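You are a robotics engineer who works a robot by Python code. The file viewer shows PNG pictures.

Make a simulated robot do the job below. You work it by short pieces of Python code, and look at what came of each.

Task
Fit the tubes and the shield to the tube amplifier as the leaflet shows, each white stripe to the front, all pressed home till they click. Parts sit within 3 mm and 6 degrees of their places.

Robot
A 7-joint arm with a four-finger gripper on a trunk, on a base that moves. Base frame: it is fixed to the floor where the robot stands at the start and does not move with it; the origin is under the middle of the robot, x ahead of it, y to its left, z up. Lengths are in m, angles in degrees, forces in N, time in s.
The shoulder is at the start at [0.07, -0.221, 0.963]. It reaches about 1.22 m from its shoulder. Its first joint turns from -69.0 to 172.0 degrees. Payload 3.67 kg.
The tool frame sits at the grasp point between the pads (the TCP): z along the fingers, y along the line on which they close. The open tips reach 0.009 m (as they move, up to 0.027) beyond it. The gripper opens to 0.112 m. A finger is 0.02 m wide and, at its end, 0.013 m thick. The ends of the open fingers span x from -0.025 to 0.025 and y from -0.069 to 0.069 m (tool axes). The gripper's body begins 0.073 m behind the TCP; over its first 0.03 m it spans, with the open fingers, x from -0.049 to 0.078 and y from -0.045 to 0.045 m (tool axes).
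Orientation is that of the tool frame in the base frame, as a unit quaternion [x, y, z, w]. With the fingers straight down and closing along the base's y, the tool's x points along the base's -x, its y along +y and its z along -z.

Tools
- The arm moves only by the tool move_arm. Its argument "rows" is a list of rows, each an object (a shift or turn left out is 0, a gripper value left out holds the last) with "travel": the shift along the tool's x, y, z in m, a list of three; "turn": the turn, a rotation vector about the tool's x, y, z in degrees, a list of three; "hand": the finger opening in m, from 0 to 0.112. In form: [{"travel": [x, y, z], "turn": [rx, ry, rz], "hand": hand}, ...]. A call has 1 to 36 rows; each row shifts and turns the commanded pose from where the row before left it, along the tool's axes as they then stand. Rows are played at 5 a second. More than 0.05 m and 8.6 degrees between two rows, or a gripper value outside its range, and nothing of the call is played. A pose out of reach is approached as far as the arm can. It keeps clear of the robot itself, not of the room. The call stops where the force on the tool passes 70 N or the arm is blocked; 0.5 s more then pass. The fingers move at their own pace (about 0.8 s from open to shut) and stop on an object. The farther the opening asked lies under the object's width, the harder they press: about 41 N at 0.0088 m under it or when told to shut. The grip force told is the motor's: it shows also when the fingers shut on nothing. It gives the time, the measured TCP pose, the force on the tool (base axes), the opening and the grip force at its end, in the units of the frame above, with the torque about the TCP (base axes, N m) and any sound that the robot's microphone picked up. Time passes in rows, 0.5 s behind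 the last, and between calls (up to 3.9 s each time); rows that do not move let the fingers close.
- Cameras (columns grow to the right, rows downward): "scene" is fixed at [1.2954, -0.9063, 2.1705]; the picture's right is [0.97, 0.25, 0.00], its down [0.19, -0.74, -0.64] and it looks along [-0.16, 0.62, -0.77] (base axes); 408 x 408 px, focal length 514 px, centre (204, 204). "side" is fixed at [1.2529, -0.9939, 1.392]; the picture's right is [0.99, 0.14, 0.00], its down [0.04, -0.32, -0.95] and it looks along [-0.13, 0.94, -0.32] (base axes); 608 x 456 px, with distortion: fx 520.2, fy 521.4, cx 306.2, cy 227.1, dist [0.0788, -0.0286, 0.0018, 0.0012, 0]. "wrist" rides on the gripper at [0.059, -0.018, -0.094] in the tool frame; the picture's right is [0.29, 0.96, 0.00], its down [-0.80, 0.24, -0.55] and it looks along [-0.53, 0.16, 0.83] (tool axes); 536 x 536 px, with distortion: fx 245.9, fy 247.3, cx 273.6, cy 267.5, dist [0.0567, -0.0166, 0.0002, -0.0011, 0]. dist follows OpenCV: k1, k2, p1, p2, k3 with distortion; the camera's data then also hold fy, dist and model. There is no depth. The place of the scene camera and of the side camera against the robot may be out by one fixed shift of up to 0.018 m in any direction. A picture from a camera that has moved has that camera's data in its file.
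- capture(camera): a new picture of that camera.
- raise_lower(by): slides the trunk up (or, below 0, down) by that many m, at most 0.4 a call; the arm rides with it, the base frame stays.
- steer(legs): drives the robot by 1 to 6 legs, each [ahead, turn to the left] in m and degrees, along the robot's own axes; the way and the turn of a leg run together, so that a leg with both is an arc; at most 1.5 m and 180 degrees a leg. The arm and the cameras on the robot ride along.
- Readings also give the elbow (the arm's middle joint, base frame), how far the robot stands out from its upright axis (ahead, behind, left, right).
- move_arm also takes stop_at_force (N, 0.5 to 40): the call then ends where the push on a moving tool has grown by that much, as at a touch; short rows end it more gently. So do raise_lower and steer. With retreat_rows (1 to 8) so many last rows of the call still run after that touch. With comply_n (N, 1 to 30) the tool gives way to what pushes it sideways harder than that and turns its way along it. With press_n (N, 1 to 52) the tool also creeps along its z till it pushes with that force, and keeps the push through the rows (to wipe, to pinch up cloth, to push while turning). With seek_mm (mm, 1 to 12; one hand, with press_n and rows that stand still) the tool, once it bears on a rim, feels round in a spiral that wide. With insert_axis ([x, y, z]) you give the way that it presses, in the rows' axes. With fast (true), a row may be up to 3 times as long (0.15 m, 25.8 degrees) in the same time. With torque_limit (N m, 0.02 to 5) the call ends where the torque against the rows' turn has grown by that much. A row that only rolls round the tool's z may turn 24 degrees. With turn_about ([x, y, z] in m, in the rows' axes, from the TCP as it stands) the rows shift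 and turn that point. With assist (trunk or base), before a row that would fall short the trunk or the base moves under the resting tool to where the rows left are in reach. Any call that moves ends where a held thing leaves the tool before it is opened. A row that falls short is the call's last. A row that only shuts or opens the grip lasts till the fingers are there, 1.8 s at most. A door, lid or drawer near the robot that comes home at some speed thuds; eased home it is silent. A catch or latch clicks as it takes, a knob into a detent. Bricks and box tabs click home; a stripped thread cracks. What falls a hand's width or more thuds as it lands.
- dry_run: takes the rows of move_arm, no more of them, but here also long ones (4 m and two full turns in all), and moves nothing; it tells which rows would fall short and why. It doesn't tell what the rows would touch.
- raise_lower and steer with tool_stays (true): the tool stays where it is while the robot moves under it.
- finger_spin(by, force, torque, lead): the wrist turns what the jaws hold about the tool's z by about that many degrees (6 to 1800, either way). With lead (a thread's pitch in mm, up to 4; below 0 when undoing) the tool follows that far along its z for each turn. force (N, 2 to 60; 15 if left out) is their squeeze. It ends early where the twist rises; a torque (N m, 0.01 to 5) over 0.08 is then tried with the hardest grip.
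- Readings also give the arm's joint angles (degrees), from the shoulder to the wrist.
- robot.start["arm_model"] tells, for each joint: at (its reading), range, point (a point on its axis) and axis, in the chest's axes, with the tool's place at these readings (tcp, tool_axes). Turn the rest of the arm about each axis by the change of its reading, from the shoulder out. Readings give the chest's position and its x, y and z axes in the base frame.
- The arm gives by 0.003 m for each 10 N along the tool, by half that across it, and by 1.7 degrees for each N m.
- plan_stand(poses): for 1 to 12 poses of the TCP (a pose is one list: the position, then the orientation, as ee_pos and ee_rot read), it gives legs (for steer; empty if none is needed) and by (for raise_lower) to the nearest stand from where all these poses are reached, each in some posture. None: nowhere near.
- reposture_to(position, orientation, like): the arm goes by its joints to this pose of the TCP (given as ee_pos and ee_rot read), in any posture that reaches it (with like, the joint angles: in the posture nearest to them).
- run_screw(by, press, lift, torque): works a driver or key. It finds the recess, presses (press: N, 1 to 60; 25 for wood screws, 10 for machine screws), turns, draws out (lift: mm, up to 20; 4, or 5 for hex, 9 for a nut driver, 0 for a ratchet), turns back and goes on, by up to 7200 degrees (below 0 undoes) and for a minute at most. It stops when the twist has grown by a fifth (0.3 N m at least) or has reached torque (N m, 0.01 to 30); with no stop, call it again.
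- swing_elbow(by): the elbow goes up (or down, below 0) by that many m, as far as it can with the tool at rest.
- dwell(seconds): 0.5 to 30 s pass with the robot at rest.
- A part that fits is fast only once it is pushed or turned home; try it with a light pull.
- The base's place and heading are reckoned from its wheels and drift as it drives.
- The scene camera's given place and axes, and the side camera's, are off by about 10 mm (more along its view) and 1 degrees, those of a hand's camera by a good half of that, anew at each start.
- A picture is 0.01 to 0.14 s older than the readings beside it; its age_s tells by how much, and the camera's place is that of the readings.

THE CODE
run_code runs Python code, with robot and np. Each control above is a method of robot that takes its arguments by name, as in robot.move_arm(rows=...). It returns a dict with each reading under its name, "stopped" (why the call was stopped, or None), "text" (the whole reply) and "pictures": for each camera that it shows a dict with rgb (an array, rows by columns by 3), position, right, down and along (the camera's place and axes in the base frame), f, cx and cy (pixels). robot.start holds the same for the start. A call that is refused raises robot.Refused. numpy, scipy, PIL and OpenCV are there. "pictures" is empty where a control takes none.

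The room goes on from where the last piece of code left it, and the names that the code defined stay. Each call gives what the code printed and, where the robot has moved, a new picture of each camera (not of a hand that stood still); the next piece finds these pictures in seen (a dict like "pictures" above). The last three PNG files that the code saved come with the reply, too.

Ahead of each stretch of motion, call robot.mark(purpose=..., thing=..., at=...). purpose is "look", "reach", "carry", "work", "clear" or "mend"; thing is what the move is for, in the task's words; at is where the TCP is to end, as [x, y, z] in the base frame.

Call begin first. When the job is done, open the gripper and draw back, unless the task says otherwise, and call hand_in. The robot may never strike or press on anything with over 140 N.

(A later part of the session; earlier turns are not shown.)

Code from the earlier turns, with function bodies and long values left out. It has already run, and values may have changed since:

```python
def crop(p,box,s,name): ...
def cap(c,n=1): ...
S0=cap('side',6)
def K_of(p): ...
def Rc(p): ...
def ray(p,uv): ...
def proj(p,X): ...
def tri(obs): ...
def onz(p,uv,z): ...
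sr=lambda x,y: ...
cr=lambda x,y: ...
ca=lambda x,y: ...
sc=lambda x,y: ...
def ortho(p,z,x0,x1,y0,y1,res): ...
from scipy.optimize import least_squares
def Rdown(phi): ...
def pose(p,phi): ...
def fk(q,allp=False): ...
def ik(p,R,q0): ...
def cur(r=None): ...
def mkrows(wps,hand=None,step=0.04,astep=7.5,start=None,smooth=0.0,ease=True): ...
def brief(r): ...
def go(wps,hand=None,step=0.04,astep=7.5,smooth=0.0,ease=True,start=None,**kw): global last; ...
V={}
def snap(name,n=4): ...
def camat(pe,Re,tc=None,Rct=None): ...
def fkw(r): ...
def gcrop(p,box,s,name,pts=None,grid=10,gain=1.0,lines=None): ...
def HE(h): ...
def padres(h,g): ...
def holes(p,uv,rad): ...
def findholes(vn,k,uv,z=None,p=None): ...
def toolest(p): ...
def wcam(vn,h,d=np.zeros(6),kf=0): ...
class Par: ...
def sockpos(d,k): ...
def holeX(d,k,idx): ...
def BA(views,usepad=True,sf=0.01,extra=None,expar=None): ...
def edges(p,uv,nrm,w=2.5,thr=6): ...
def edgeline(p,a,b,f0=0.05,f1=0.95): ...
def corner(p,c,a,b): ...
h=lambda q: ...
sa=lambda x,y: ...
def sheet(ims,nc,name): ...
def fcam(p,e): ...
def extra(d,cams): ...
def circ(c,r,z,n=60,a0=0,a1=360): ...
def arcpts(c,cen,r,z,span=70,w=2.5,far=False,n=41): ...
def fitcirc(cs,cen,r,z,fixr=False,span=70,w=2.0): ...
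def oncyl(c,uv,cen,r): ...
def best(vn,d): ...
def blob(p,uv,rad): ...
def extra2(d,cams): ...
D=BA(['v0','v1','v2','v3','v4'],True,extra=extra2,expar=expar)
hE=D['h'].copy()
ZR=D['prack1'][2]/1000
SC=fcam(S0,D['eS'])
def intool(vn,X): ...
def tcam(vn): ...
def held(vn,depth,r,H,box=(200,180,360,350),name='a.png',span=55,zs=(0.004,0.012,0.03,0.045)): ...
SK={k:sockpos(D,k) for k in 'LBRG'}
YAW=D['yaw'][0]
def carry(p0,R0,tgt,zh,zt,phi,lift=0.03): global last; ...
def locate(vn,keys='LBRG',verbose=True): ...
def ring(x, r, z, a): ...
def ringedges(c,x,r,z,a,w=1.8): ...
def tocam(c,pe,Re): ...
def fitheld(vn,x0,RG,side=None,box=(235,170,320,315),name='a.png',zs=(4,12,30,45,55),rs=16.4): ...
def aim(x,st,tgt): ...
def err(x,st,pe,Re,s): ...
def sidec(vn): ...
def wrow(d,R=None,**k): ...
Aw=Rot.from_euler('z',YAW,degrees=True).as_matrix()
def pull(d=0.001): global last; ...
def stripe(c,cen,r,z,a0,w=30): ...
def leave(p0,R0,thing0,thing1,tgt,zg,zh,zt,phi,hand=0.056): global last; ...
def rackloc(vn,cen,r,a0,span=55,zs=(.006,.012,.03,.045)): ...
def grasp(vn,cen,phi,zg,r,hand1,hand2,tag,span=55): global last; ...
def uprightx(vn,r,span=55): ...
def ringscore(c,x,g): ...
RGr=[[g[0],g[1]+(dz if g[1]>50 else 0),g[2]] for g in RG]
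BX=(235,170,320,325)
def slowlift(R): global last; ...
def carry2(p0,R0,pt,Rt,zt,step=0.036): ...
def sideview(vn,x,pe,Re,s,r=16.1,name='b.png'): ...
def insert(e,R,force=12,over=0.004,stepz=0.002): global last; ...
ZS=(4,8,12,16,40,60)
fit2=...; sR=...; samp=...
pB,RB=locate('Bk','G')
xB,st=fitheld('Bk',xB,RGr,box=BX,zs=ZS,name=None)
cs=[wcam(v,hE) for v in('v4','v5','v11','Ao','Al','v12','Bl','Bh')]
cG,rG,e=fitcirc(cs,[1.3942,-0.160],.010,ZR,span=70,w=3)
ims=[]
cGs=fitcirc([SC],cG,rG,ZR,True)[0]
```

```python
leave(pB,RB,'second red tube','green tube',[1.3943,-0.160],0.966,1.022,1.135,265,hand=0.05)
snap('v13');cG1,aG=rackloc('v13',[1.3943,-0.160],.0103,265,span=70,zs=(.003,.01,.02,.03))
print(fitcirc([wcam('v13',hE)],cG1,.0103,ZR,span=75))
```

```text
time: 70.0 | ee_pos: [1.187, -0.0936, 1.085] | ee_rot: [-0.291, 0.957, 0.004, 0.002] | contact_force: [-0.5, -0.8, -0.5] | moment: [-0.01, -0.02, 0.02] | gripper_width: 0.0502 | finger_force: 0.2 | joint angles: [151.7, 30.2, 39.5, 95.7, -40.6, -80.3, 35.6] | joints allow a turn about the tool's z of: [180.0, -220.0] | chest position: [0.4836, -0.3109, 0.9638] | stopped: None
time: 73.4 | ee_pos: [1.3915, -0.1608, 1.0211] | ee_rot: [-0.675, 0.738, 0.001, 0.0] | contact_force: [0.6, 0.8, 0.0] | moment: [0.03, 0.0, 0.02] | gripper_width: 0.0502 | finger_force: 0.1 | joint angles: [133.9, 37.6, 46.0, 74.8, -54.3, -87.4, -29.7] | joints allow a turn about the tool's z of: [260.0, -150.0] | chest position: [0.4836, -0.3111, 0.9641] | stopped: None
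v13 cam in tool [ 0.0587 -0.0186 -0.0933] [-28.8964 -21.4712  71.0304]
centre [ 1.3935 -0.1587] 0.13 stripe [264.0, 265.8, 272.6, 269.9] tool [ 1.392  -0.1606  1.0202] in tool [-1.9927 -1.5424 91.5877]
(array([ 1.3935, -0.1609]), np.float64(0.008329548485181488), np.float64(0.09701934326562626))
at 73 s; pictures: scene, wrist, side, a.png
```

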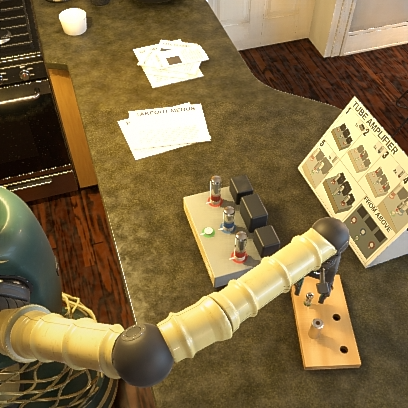

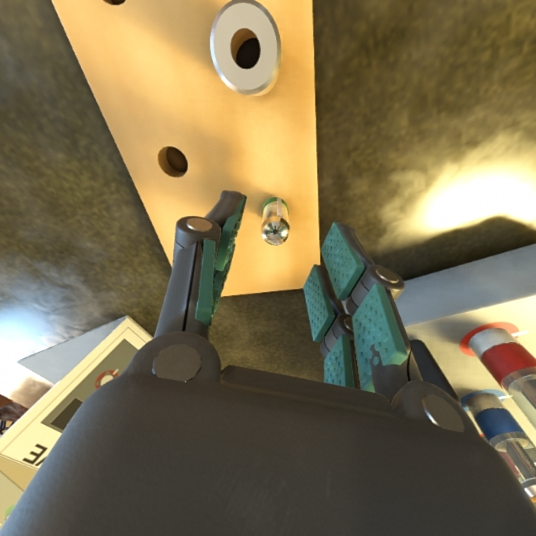

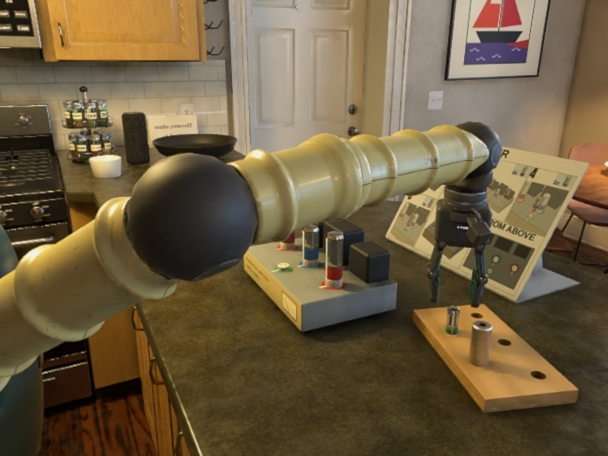

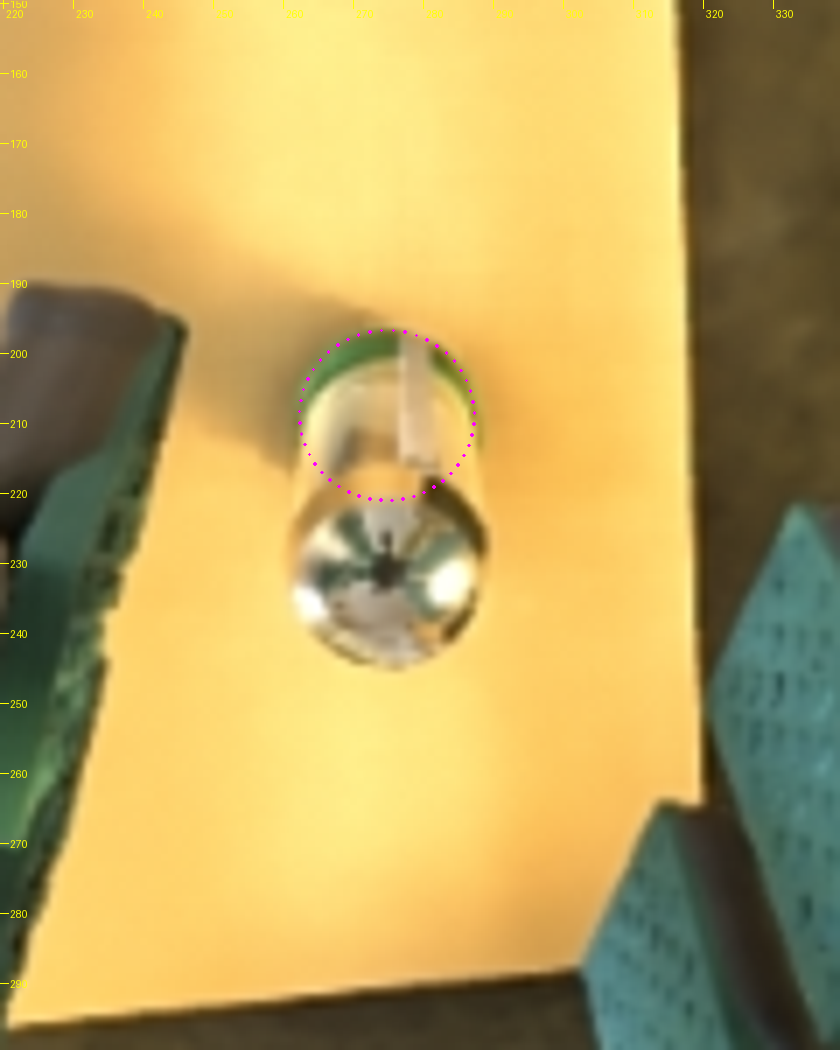

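```python
go([([1.3937,-0.1591,0.9665],265)],hand=0.038,step=0.02,start=toolest(V['v13']))
snap('Go');c=wcam('Go',hE);print(fitcirc([c],[1.3937,-0.1591],.0101,ZR,span=75,w=2));xo=uprightx('Go',.0101,70);print(xo)
c=tcam('Go');gcrop(c,(245,205,310,295),13,'a.png',np.vstack([proj(c,ring(xo,r,z,np.arange(0,360,10))) for r,z in((10.1,0),(9.6,38),(9,45))]))
```

```text
time: 74.7 | ee_pos: [1.395, -0.1572, 0.9682] | ee_rot: [-0.675, 0.738, -0.003, -0.002] | contact_force: [0.8, 0.8, 1.1] | moment: [0.01, 0.05, 0.04] | gripper_width: 0.0378 | finger_force: 0.1 | joint angles: [131.5, 38.4, 45.1, 77.3, -56.0, -83.6, -28.6] | joints allow a turn about the tool's z of: [260.0, -150.0] | chest position: [0.4835, -0.311, 0.9639] | stopped: None
Go cam in tool [ 0.0604 -0.0192 -0.094 ] [-28.8865 -21.5258  70.9842]
(array([ 1.3938, -0.1576]), np.float64(0.010130387337666611), np.float64(0.22780037989639582))
[-0.4342 -1.825  39.066   0.4269  0.11  ]
at 75 s; pictures: scene, wrist, side, a.png
```

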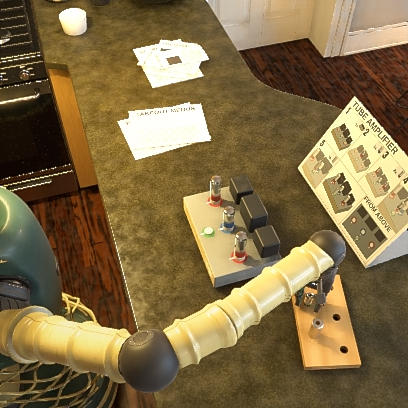

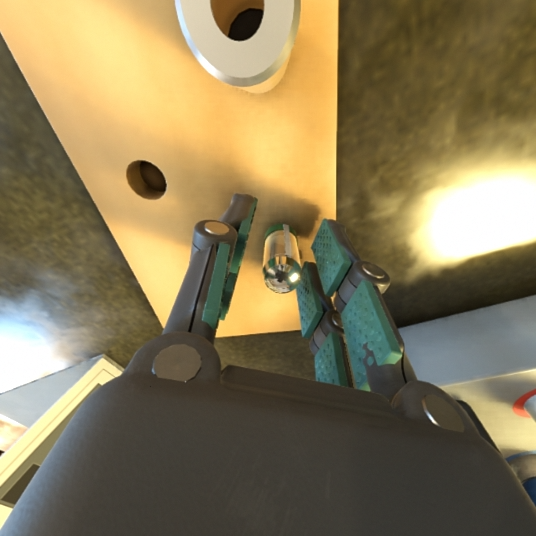

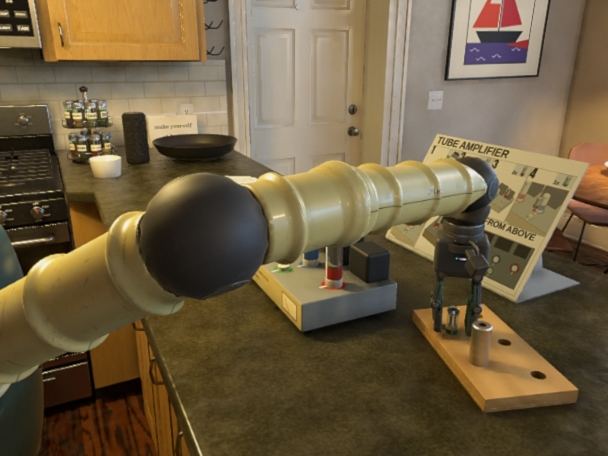

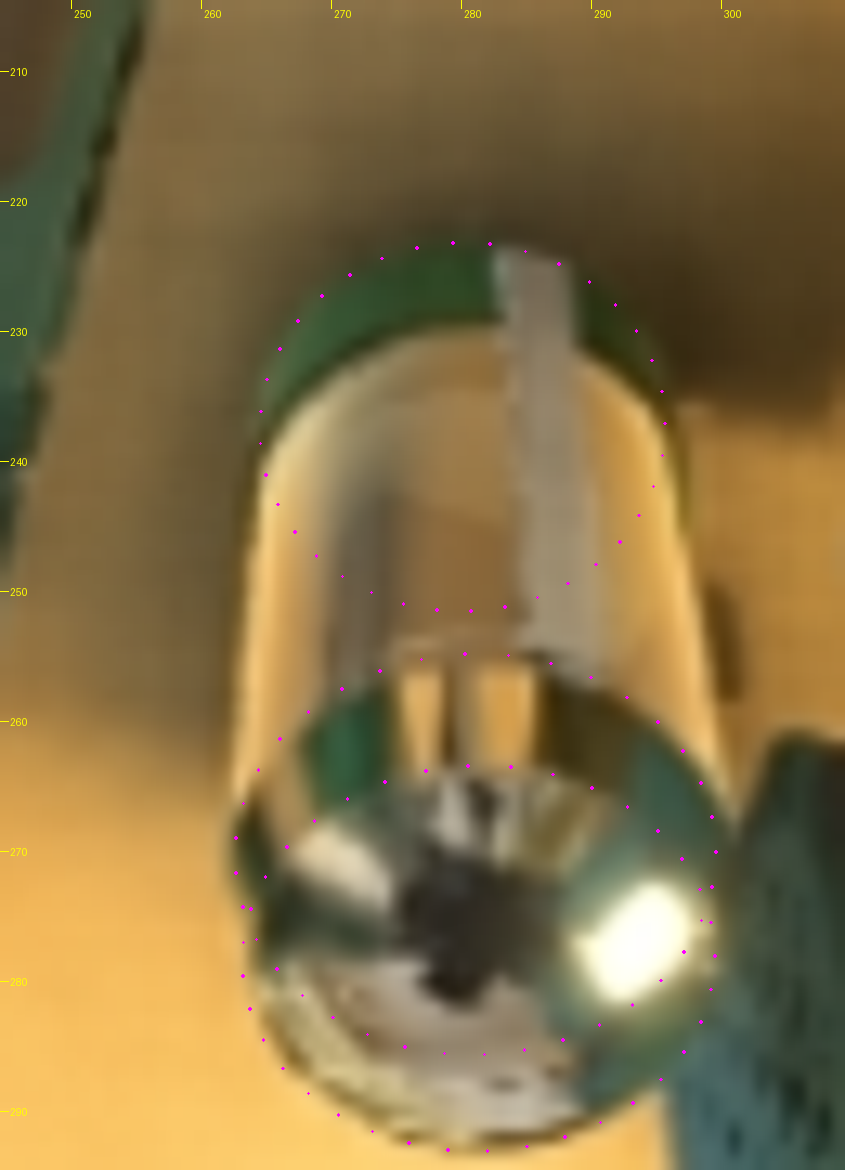

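```python
c=tcam('Go');RGg=[[10.2,0,np.arange(-30,75,4.)],[10.0,8,np.arange(-30,75,4.)],[9.8,38.5,np.arange(-30,70,4.)],[9,45,np.arange(-30,70,4.)],[9,45,np.arange(135,265,4.)]]
for g in RGg[1:]:
    for it in range(3):
        e,nr,a=ringedges(c,xo,*g);g0_=g[:2];s=least_squares(lambda y:np.r_[((proj(c,ring(xo,y[0],y[1],a))-e)*nr).sum(1),(y[0]-g0_[0])*3],g[:2],loss='soft_l1',f_scale=.2);g[:2]=list(s.x)
    print(np.round(g[:2],2),np.median(abs(s.fun)))
def stripe2(vn,x,rs,zs,hw):
    c=tcam(vn);a=np.arange(-40,40.01,.25);out=[]
    for z0,z1 in zs:
        S=np.mean([samp(c['rgb'],proj(c,ring(x,rs,z,a))) for z in np.linspace(z0,z1,6)],0)[:,2];g=np.gradient(S)
        m1=(a>-hw-10)&(a<-hw+10);m2=(a>hw-10)&(a<hw+10);out.append((float(a[m1][g[m1].argmax()]),float(a[m2][g[m2].argmin()])))
    print('stripe edges',out);return float(np.median([np.mean(o) for o in out]))
ZG=[(2,6),(10,18),(18,26),(26,34)];BG=(245,205,310,300)
fitheld('Go',xo,RGg,box=BG,zs=(4,),name=None,rs=10.5);print(stripe2('Go',xo,10.5,ZG,11))
last=robot.move_arm(rows=[{'travel':[-0.0003,0.0014,0.001],'hand':0.026},{'hand':0.012},{},{}]);brief(last)
snap('Gg');dep=toolest(V['Gg'])[0][2]-ZR;print(dep)
xG,_=fit2('Gg',[0,-0.3,38,0,0],RGg,box=BG,zs=(4,),rs=10.5);st=stripe2('Gg',xG,10.5,ZG,11);print(st)
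```

```text
[9.93 9.51] 0.28401245033954525
[ 9.86 39.31] 0.26736332646372796
[ 8.87 44.91] 0.202253569345074
[ 8.74 45.3 ] 0.24554571930143834
Go held [-0.43 -2.15 39.31  0.29  0.24] res 0.2 stripe [1.6]
stripe edges [(-11.75, 10.0), (-11.0, 8.75), (-12.75, 4.0), (-12.0, 6.75)]
-1.875
time: 76.0 | ee_pos: [1.3956, -0.1591, 0.9661] | ee_rot: [-0.678, 0.735, -0.002, -0.002] | contact_force: [-1.0, -0.3, -0.2] | mean force: [0.43, -0.35, 0.04] | moment: [0.0, 0.04, 0.0] | gripper_width: 0.0178 | finger_force: 23.5 | joint angles: [131.6, 38.5, 45.1, 77.6, -56.0, -83.5, -28.9] | joints allow a turn about the tool's z of: [260.0, -150.0] | chest position: [0.4835, -0.3111, 0.9639] | stopped: None
Gg cam in tool [ 0.0593 -0.016  -0.0949] [-28.9129 -21.4873  71.0579]
0.037372520437208734
Gg held [-1.34  0.26 37.8   1.   -0.66] res 0.23 stripe [-0.9]
stripe edges [(-18.25, 4.25), (-12.5, 8.75), (-10.75, 8.5), (-9.0, 2.25)]
-2.625
at 76 s; pictures: scene, wrist, side, a.png
```

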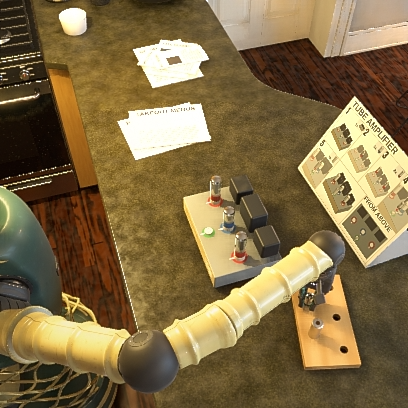

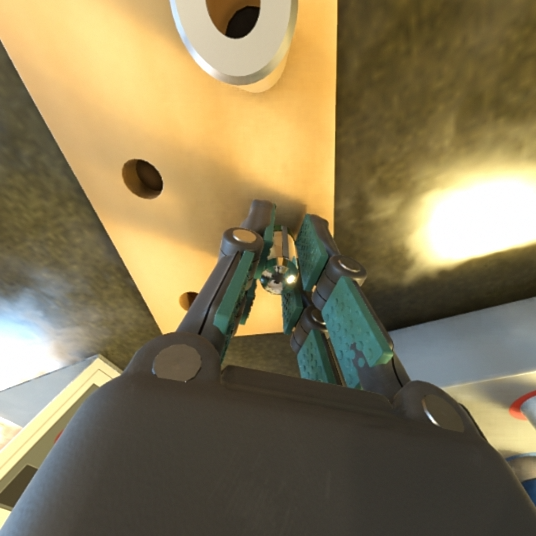

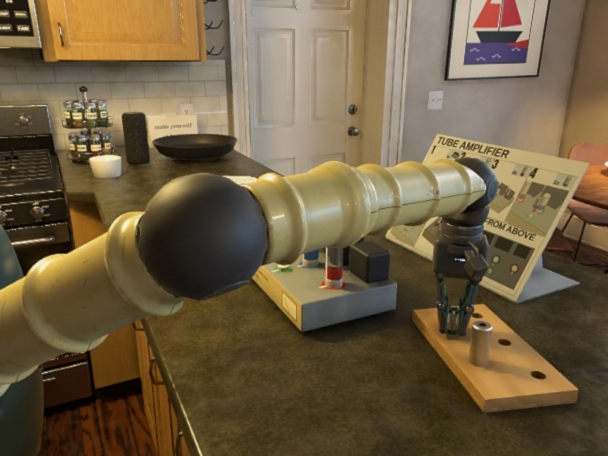

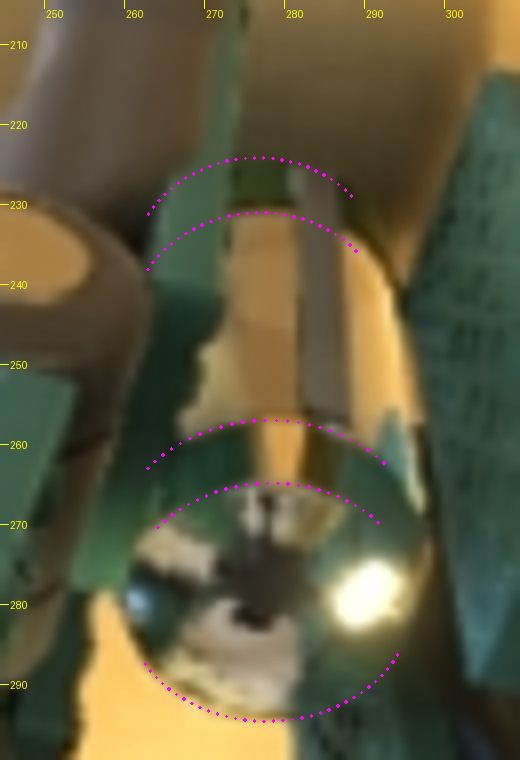

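```python
RGg[0][2]=np.arange(-50,36,4.);RGg[1][2]=np.arange(-60,36,4.);RGg[2][2]=np.arange(-50,50,4.)
sG=SK['G'];robot.mark(purpose='carry',thing='green tube',at=[float(sG[0]),float(sG[1]),float(sG[2]+0.0377)])
slowlift(toolest(V['Gg'])[1]);snap('Gl');xG,_=fitheld('Gl',xG,RGg,box=BG,zs=(4,),rs=10.5,name='c.png');st=stripe2('Gl',xG,10.5,ZG,11)
assert abs(xG[2]-37.8)<1.5 and abs(last['gripper_width']-0.0178)<0.001
carry2(*toolest(V['Gl']),*aim([-0.8,0,37.8,0.3,0],-1.5,sG+[0,0,0.022]),1.15)
snap('Gh');xG,_=fitheld('Gh',xG,RGg,box=(235,185,320,300),zs=(4,),rs=10.5);st=stripe2('Gh',xG,10.5,ZG,11);pG,RG_=toolest(V['Gh']);err(xG,st,pG,RG_,sG);sideview('Gh',xG,pG,RG_,sG,10.2)
```

```text
time: 78.0 | ee_pos: [1.3943, -0.1599, 0.9905] | ee_rot: [-0.678, 0.735, -0.002, -0.002] | contact_force: [0.1, 0.0, 0.0] | moment: [0.01, 0.01, 0.01] | gripper_width: 0.0178 | finger_force: 24.7 | joint angles: [132.7, 37.8, 45.1, 76.2, -55.0, -85.1, -29.6] | joints allow a turn about the tool's z of: [260.0, -150.0] | chest position: [0.4835, -0.3111, 0.9639] | stopped: None
Gl cam in tool [ 0.0581 -0.0173 -0.0941] [-28.8586 -21.4309  71.0103]
Gl held [-1.04 -0.45 37.77  0.66  0.29] res 0.19 stripe [-2.8]
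stripe edges [(-13.0, 6.75), (-10.5, 6.0), (-9.0, 10.0), (-1.25, 4.0)]
time: 82.1 | ee_pos: [1.0798, -0.0362, 1.0399] | ee_rot: [-0.306, 0.952, 0.0, -0.003] | contact_force: [0.5, 0.4, -0.6] | moment: [-0.01, 0.01, 0.01] | gripper_width: 0.0178 | finger_force: 23.7 | joint angles: [152.0, 24.4, 42.6, 104.8, -37.5, -72.6, 43.9] | joints allow a turn about the tool's z of: [170.0, -240.0] | chest position: [0.4833, -0.311, 0.9641] | stopped: None
Gh cam in tool [ 0.0581 -0.0177 -0.0937] [-29.0272 -21.4171  71.1535]
Gh held [-2.15 -0.97 40.11  0.18 -0.07] res 0.2 stripe [-3.2]
stripe edges [(-12.75, 5.75), (-1.25, 6.25), (-1.25, 8.25), (-13.0, 6.0)]
part vs socket mm [-3.11 -3.35 20.06] deg [-0.13 -0.18  0.73]
at 82 s; pictures: scene, wrist, side, c.png, a.png, b.png
```

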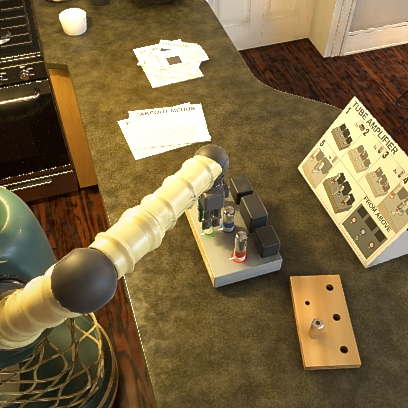

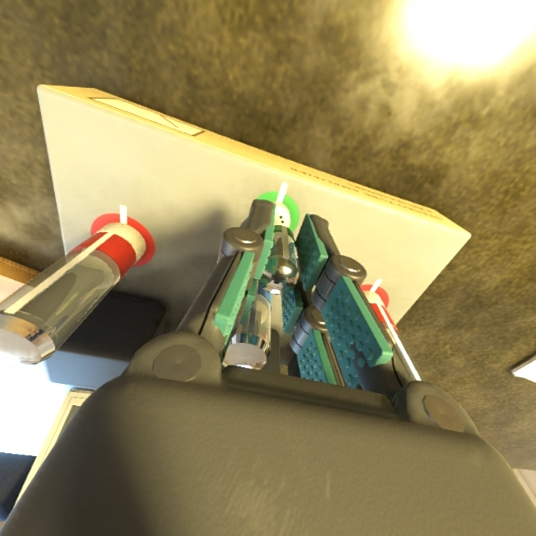

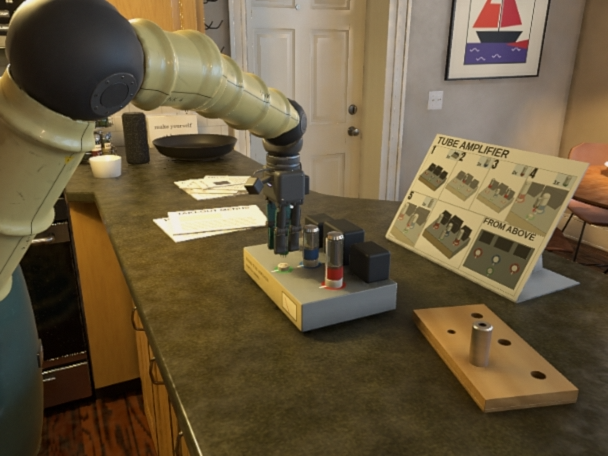

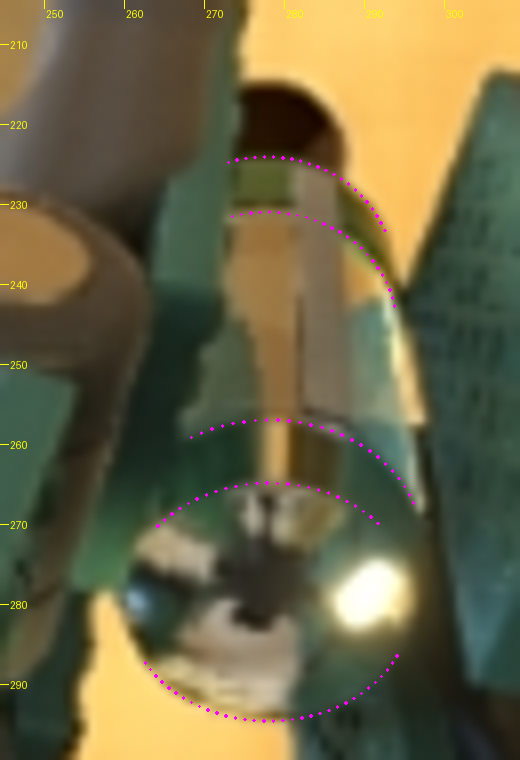

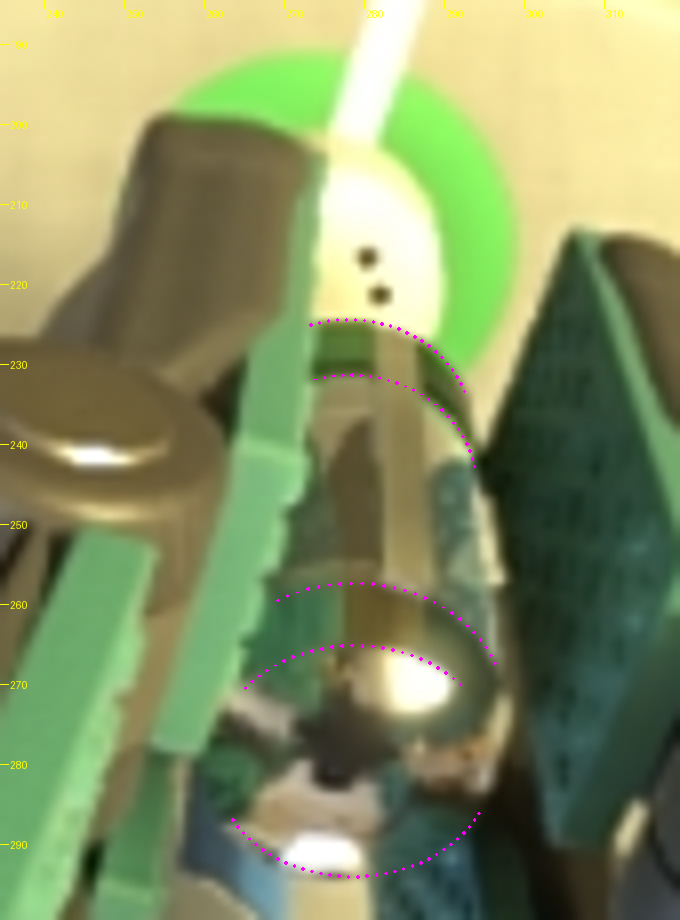

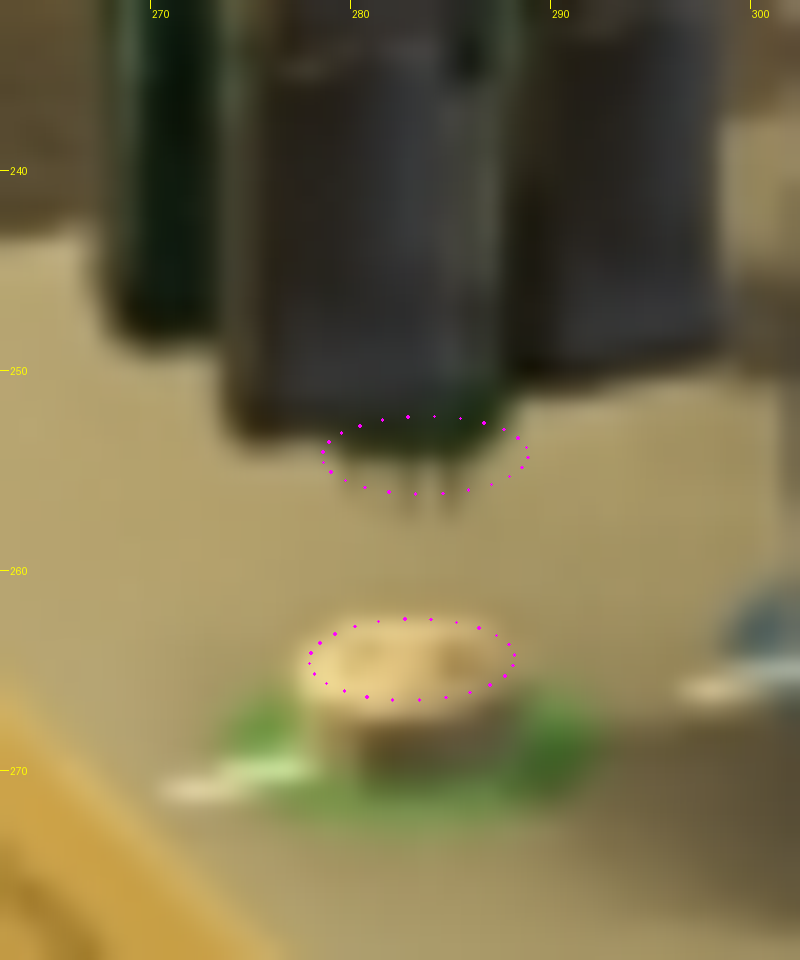

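```python
ZA=D['pamp1'][2]/1000
RR={}
for k,r0 in[('G',.020),('R',.0225),('L',.0225)]:
    res=[fitcirc([wcam(v,hE,V[v]['d'] if 'd' in V[v] else D[v])],SK[k],r0,ZA,span=110,w=3) for v in('v1','v2','v7','v8')]
    print(k,[(np.round((c-SK[k][:2])*1000,2),round(r*1000,2)) for c,r,e in res]);RR[k]=np.median([r for c,r,e in res])
def locate2(vn,arcs,hidx=()):
    d=np.zeros(6);p=V[vn]
    for it in range(4):
        c=wcam(vn,hE,d);E=[]
        for k,a0,a1 in arcs:
            X=circ(SK[k],RR[k],ZA,12,YAW+a0,YAW+a1);uv=proj(c,X);t=np.gradient(uv,axis=0);nr=np.c_[-t[:,1],t[:,0]];nr/=np.linalg.norm(nr,axis=1)[:,None]
            e,ok=edges(c,uv,nr,3)
            if ok.any():E.append((X[ok],e[ok],nr[ok]))
        H=[]
        if it>0 and len(hidx):
            hs=holes(p,proj(c,SK['G'])[0],20)
            for i in hidx:
                X=holeX(D,'G',[i]);dd=np.linalg.norm(hs-proj(c,X)[0],axis=1)
                if dd.min()<1.2:H.append((X,hs[dd.argmin()]))
        def f(d):
            c=wcam(vn,hE,d);return np.concatenate([d[:3]/0.8,d[3:]/0.13]+[((proj(c,X)-e)*nr).sum(1)/0.5 for X,e,nr in E]+[(proj(c,X)[0]-q)/0.2 for X,q in H])
        s=least_squares(f,d,loss='soft_l1');d=s.x
    print(vn,'dev',np.round(d,2),'holes',len(H),'cost',round(2*s.cost,1),len(s.fun),np.round(s.fun[-4:],1));p['d']=d;return best(vn,d)
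ARC=[('G',-90,-15),('G',15,50),('R',-120,-15),('R',15,80),('L',-70,-15)]
pG,RG_=locate2('Gh',ARC,(8,9))
def fitfix(vn,x0,RGx):
    c=tcam(vn);x=np.array(x0,float)
    for it in range(4):
        E=[(g[0],g[1])+ringedges(c,x,*g) for g in RGx]
        s=least_squares(lambda y:np.concatenate([((proj(c,ring([y[0],y[1],x0[2],y[2],y[3]],r,z,a))-e)*nr).sum(1) for r,z,e,nr,a in E]),x[[0,1,3,4]],loss='soft_l1',f_scale=.2);x[[0,1,3,4]]=s.x
    print(vn,np.round(x,2));return x
xs=[fitfix(v,[-0.9,-0.3,37.4,0.5,0],RGg) for v in('Gg','Gl','Gh')];xG=np.mean(xs,0)
for v in('Gg','Gl','Gh'):
    c=tcam(v);a=np.arange(-24,24.1,2)
    for z0,z1 in[(2,7),(20,34)]:print(v,np.round(np.mean([samp(c['rgb'],proj(c,ring(xG,10.5,z,a))) for z in np.linspace(z0,z1,6)],0)[:,0]).astype(int))
err(xG,-2,pG,RG_,sG);sideview('Gh',xG,pG,RG_,sG,10.2)
```

```text
G [(array([ 0.16, -0.07]), np.float64(18.8)), (array([-0.42,  0.27]), np.float64(18.89)), (array([-0.18, -0.06]), np.float64(18.68)), (array([-0.13,  0.06]), np.float64(18.86))]
R [(array([ 0.82, -0.38]), np.float64(23.05)), (array([ 0.09, -0.07]), np.float64(23.02)), (array([ 0.47, -0.3 ]), np.float64(23.04)), (array([ 0.51, -0.23]), np.float64(23.04))]
L [(array([0.18, 0.43]), np.float64(23.03)), (array([-0.31,  0.73]), np.float64(23.15)), (array([-0.11,  0.67]), np.float64(23.12)), (array([-0.04,  0.78]), np.float64(23.14))]
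Gh dev [-0.66  0.01 -0.02  0.02  0.2  -0.  ] holes 2 cost 13.0 69 [-0.   2.1  0.4  1.6]
Gg [-1.03 -0.35 37.4   0.95  0.22]
Gl [-0.88 -0.36 37.4   0.77  0.28]
Gh [-1.09 -0.54 37.4   0.89  0.4 ]
Gg [49 45 43 44 49 59 70 77 77 77 78 79 82 89 92 86 68 50 46 49 50 51 51 52 53]
Gg [215 209 203 195 178 150 119  99  92  92  92  92  94  97  99 110 137 151 151 152 152 152 152 151 148]
Gl [100  95  89  86  89 101 120 131 132 132 133 133 134 137 133 118 100  88  86  87  88  89  89  88  89]
Gl [117 119 122 124 124 120 115 114 116 118 118 119 122 126 123 123 141 150 149 150 151 149 146 137 127]
Gh [ 77  75  75  79  92 116 146 164 167 166 166 167 168 164 148 122 104  97  96  96  94  93  92  90  87]
Gh [100 104 106 108 114 123 130 134 137 138 138 139 141 144 134 112  98  91  89  90  92  95  98 103 107]
part vs socket mm [-1.34 -3.22 22.75] deg [-0.63  0.33 -0.77]
at 82 s; pictures: b.png
```

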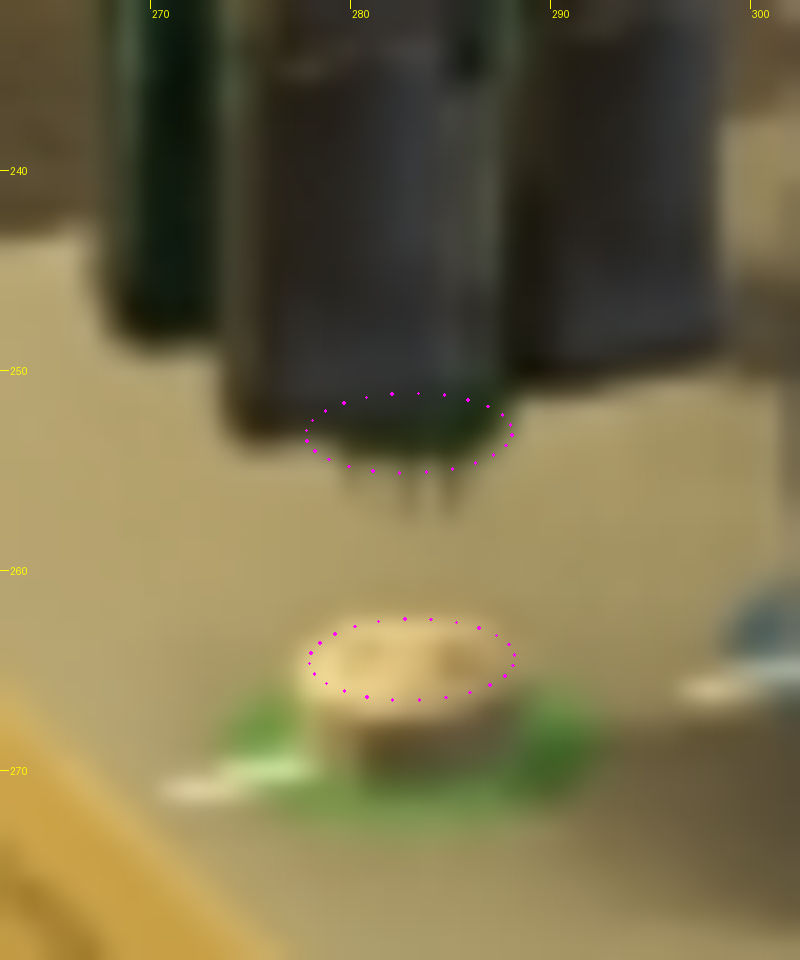

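```python
st=-3.4;xG=np.array([-0.9,-0.35,37.4,0.6,0.2])
go([aim(xG,st,sG+[0,0,0.011])],start=(pG,RG_),step=0.008)
snap('Gi');pG,RG_=locate2('Gi',ARC,(9,));fitfix('Gi',xG,RGg);e,a=err(xG,st,pG,RG_,sG)
gcrop(V['Gi'],(235,185,320,300),8,'c.png')
assert np.hypot(*e[:2])<1.6
robot.mark(purpose='work',thing='green tube',at=[float(v) for v in aim(xG,st,sG)[0]])
insert(e,RG_,stepz=0.0015)
snap('Gj');pG,RG_=locate2('Gj',ARC);fitfix('Gj',xG,RGg);e,a=err(xG,st,pG,RG_,sG);sideview('Gj',xG,pG,RG_,sG,10.2);gcrop(V['Gj'],(235,185,320,300),8,'a.png')
```

```text
time: 82.9 | ee_pos: [1.0793, -0.0382, 1.028] | ee_rot: [-0.323, 0.946, -0.003, 0.001] | contact_force: [0.0, -0.4, 0.8] | moment: [-0.01, -0.01, -0.03] | gripper_width: 0.0178 | finger_force: 23.6 | joint angles: [151.8, 24.6, 42.2, 106.1, -38.8, -71.5, 42.5] | joints allow a turn about the tool's z of: [170.0, -240.0] | chest position: [0.4833, -0.3109, 0.964] | stopped: None
Gi cam in tool [ 0.0581 -0.0193 -0.0941] [-28.7651 -21.4818  71.0799]
Gi dev [-0.88 -0.77 -1.22 -0.05  0.07 -0.11] holes 0 cost 43.4 60 [0.3 0.7 0.4 0.6]
Gi [-0.8  -0.21 37.4   0.55 -0.06]
part vs socket mm [0.63 0.04 9.81] deg [ 0.17  0.44 -0.19]
time: 85.2 | ee_pos: [1.0812, -0.0389, 1.0158] | ee_rot: [-0.322, 0.947, -0.003, 0.0] | contact_force: [2.6, 4.7, 7.7] | moment: [-0.01, 0.06, -0.03] | gripper_width: 0.0178 | finger_force: 23.2 | joint angles: [151.4, 24.4, 41.7, 106.8, -39.1, -70.2, 42.8] | joints allow a turn about the tool's z of: [180.0, -240.0] | chest position: [0.4832, -0.3108, 0.9641] | heard: snap | stopped: None
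Gj cam in tool [ 0.0607 -0.0179 -0.0946] [-29.0244 -21.5319  70.9479]
Gj dev [-1.04  0.26 -0.07 -0.03  0.03  0.02] holes 0 cost 44.7 58 [0.2 0.4 0.6 0.2]
Gj [-0.68 -0.93 37.4   0.11  0.98]
part vs socket mm [ 0.3  -0.01 -0.93] deg [ 0.07  0.47 -0.15]
at 85 s; pictures: scene, wrist, side, c.png, b.png, a.png
```

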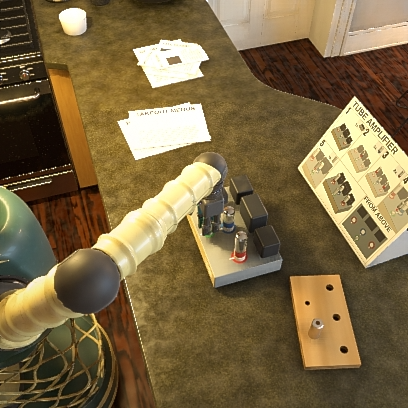

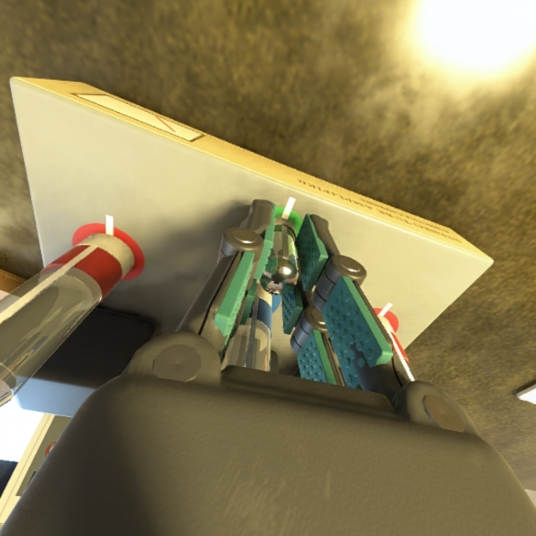

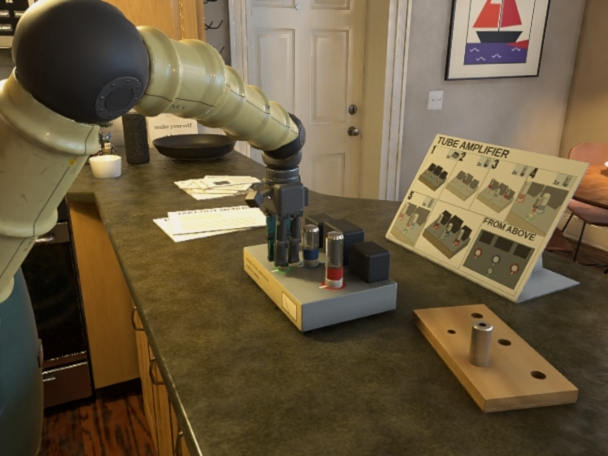

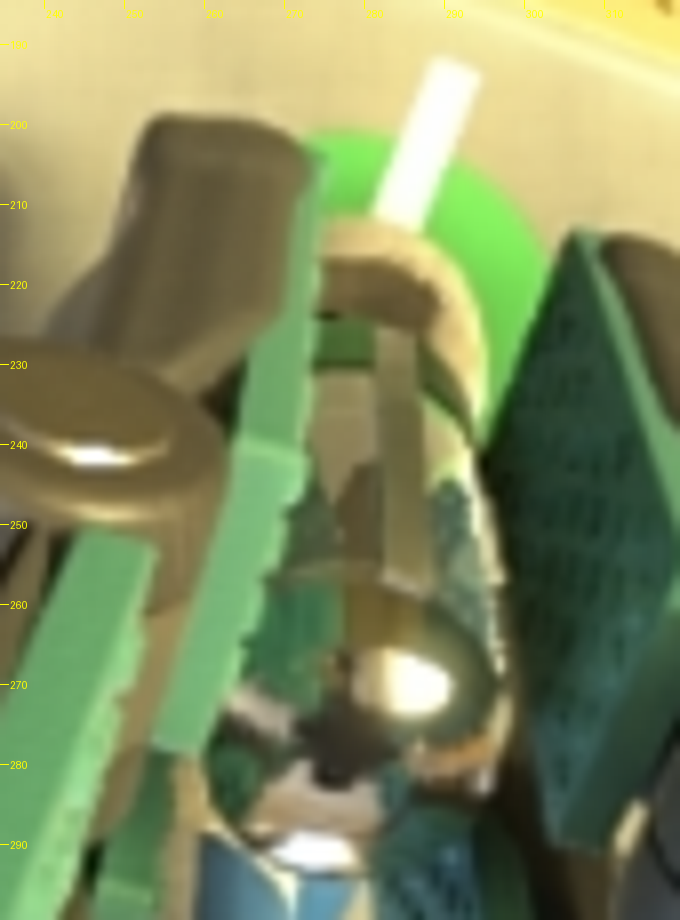

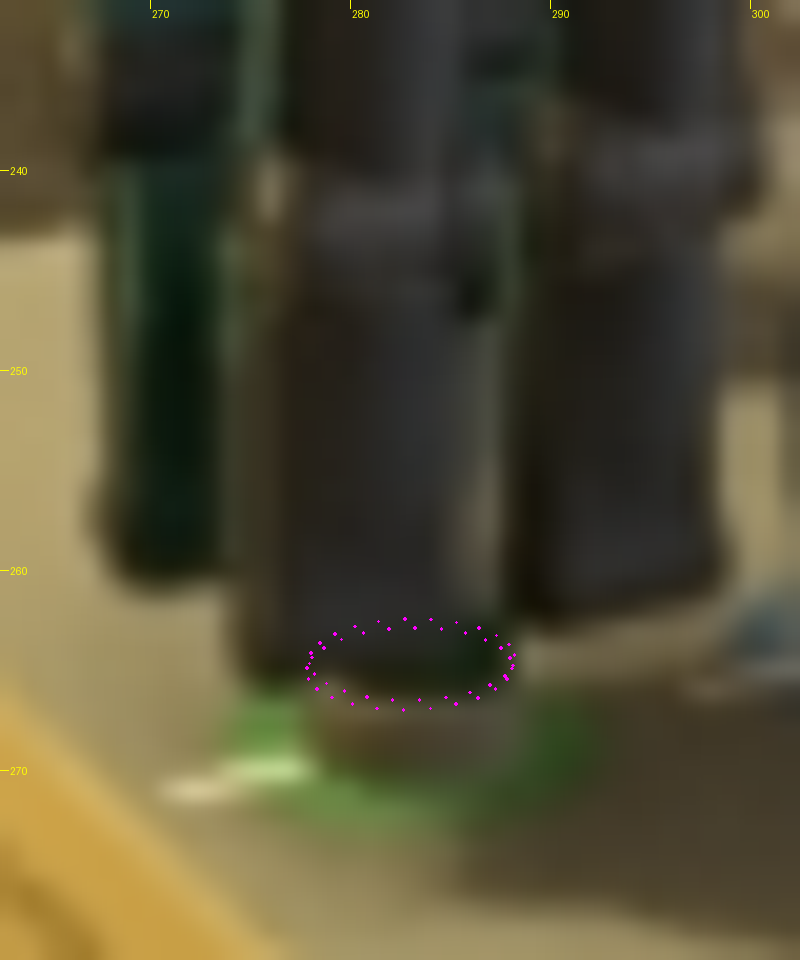

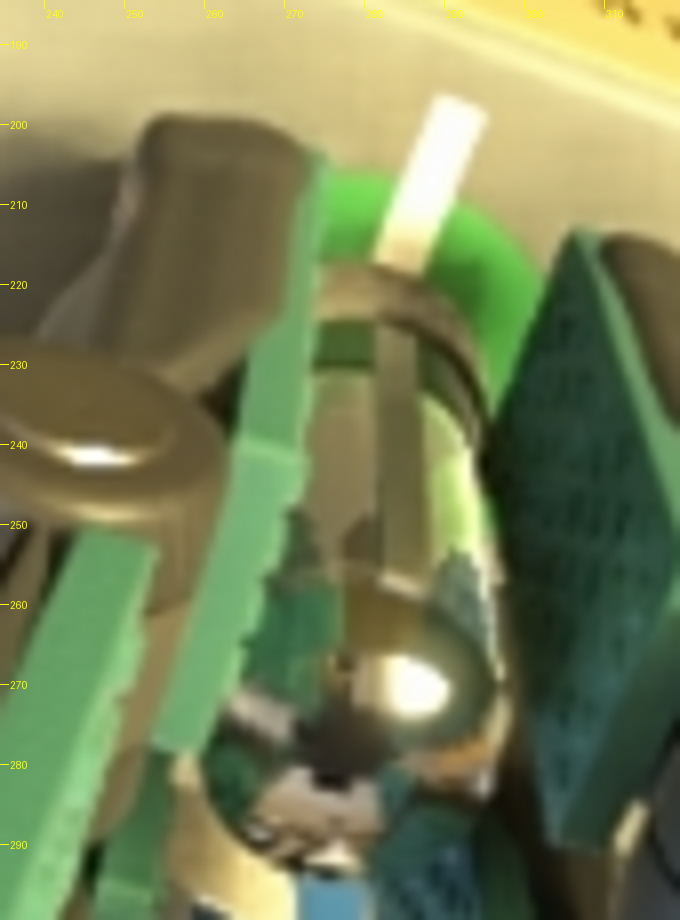

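```python
pull(0.0048)
snap('Gk');pG,RG_=locate2('Gk',ARC);e,a=err(xG,st,pG,RG_,sG)
cS=D['pshield']/1000;ims=[]
for v in('v3','v5','v12','Bl','v13','Gl'):
    c=wcam(v,hE);u,w=proj(c,[cS[0],cS[1],ZR+.045])[0].astype(int)
    ims.append(gcrop(c,(u-65,w-60,u+65,w+60),3.5,None,np.vstack([proj(c,circ(cS,.015,z,37)) for z in (ZR,cS[2]-.002)]+[proj(c,circ(cS,.006,cS[2],19))]),20))
sheet(ims,3,'a.png')
print('noval socket',[fitcirc([wcam(v,hE,V[v]['d'])],sG,.012,sG[2],span=179,w=2) for v in('v7','v8','v9')])
crop(S0,(385,185,490,270),10,'b.png')
```

```text
time: 86.3 | ee_pos: [1.0812, -0.0389, 1.0158] | ee_rot: [-0.322, 0.947, -0.003, 0.0] | contact_force: [1.8, 6.2, -4.1] | mean force: [1.13, 5.25, -3.49] | moment: [0.14, -0.02, -0.04] | gripper_width: 0.0178 | finger_force: 23.3 | joint angles: [151.5, 24.4, 41.6, 106.9, -39.1, -70.2, 42.7] | joints allow a turn about the tool's z of: [170.0, -240.0] | chest position: [0.4836, -0.3105, 0.9639] | stopped: None
Gk cam in tool [ 0.0607 -0.018  -0.0946] [-29.0224 -21.5059  70.9709]
Gk dev [-1.11  0.29  0.   -0.03  0.04 -0.01] holes 0 cost 49.3 59 [0.2 0.4 0.6 0.4]
part vs socket mm [ 0.32 -0.06 -0.86] deg [ 0.06  0.45 -0.19]
noval socket [(array([ 1.0804, -0.0386]), np.float64(0.01186873658765533), np.float64(0.060937569496129565)), (array([ 1.0804, -0.0385]), np.float64(0.011769594121306981), np.float64(0.05441666262803648)), (array([ 1.0804, -0.0386]), np.float64(0.01177501135360667), np.float64(0.059796181104863726))]
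at 86 s; pictures: scene, wrist, side, a.png, b.png
```

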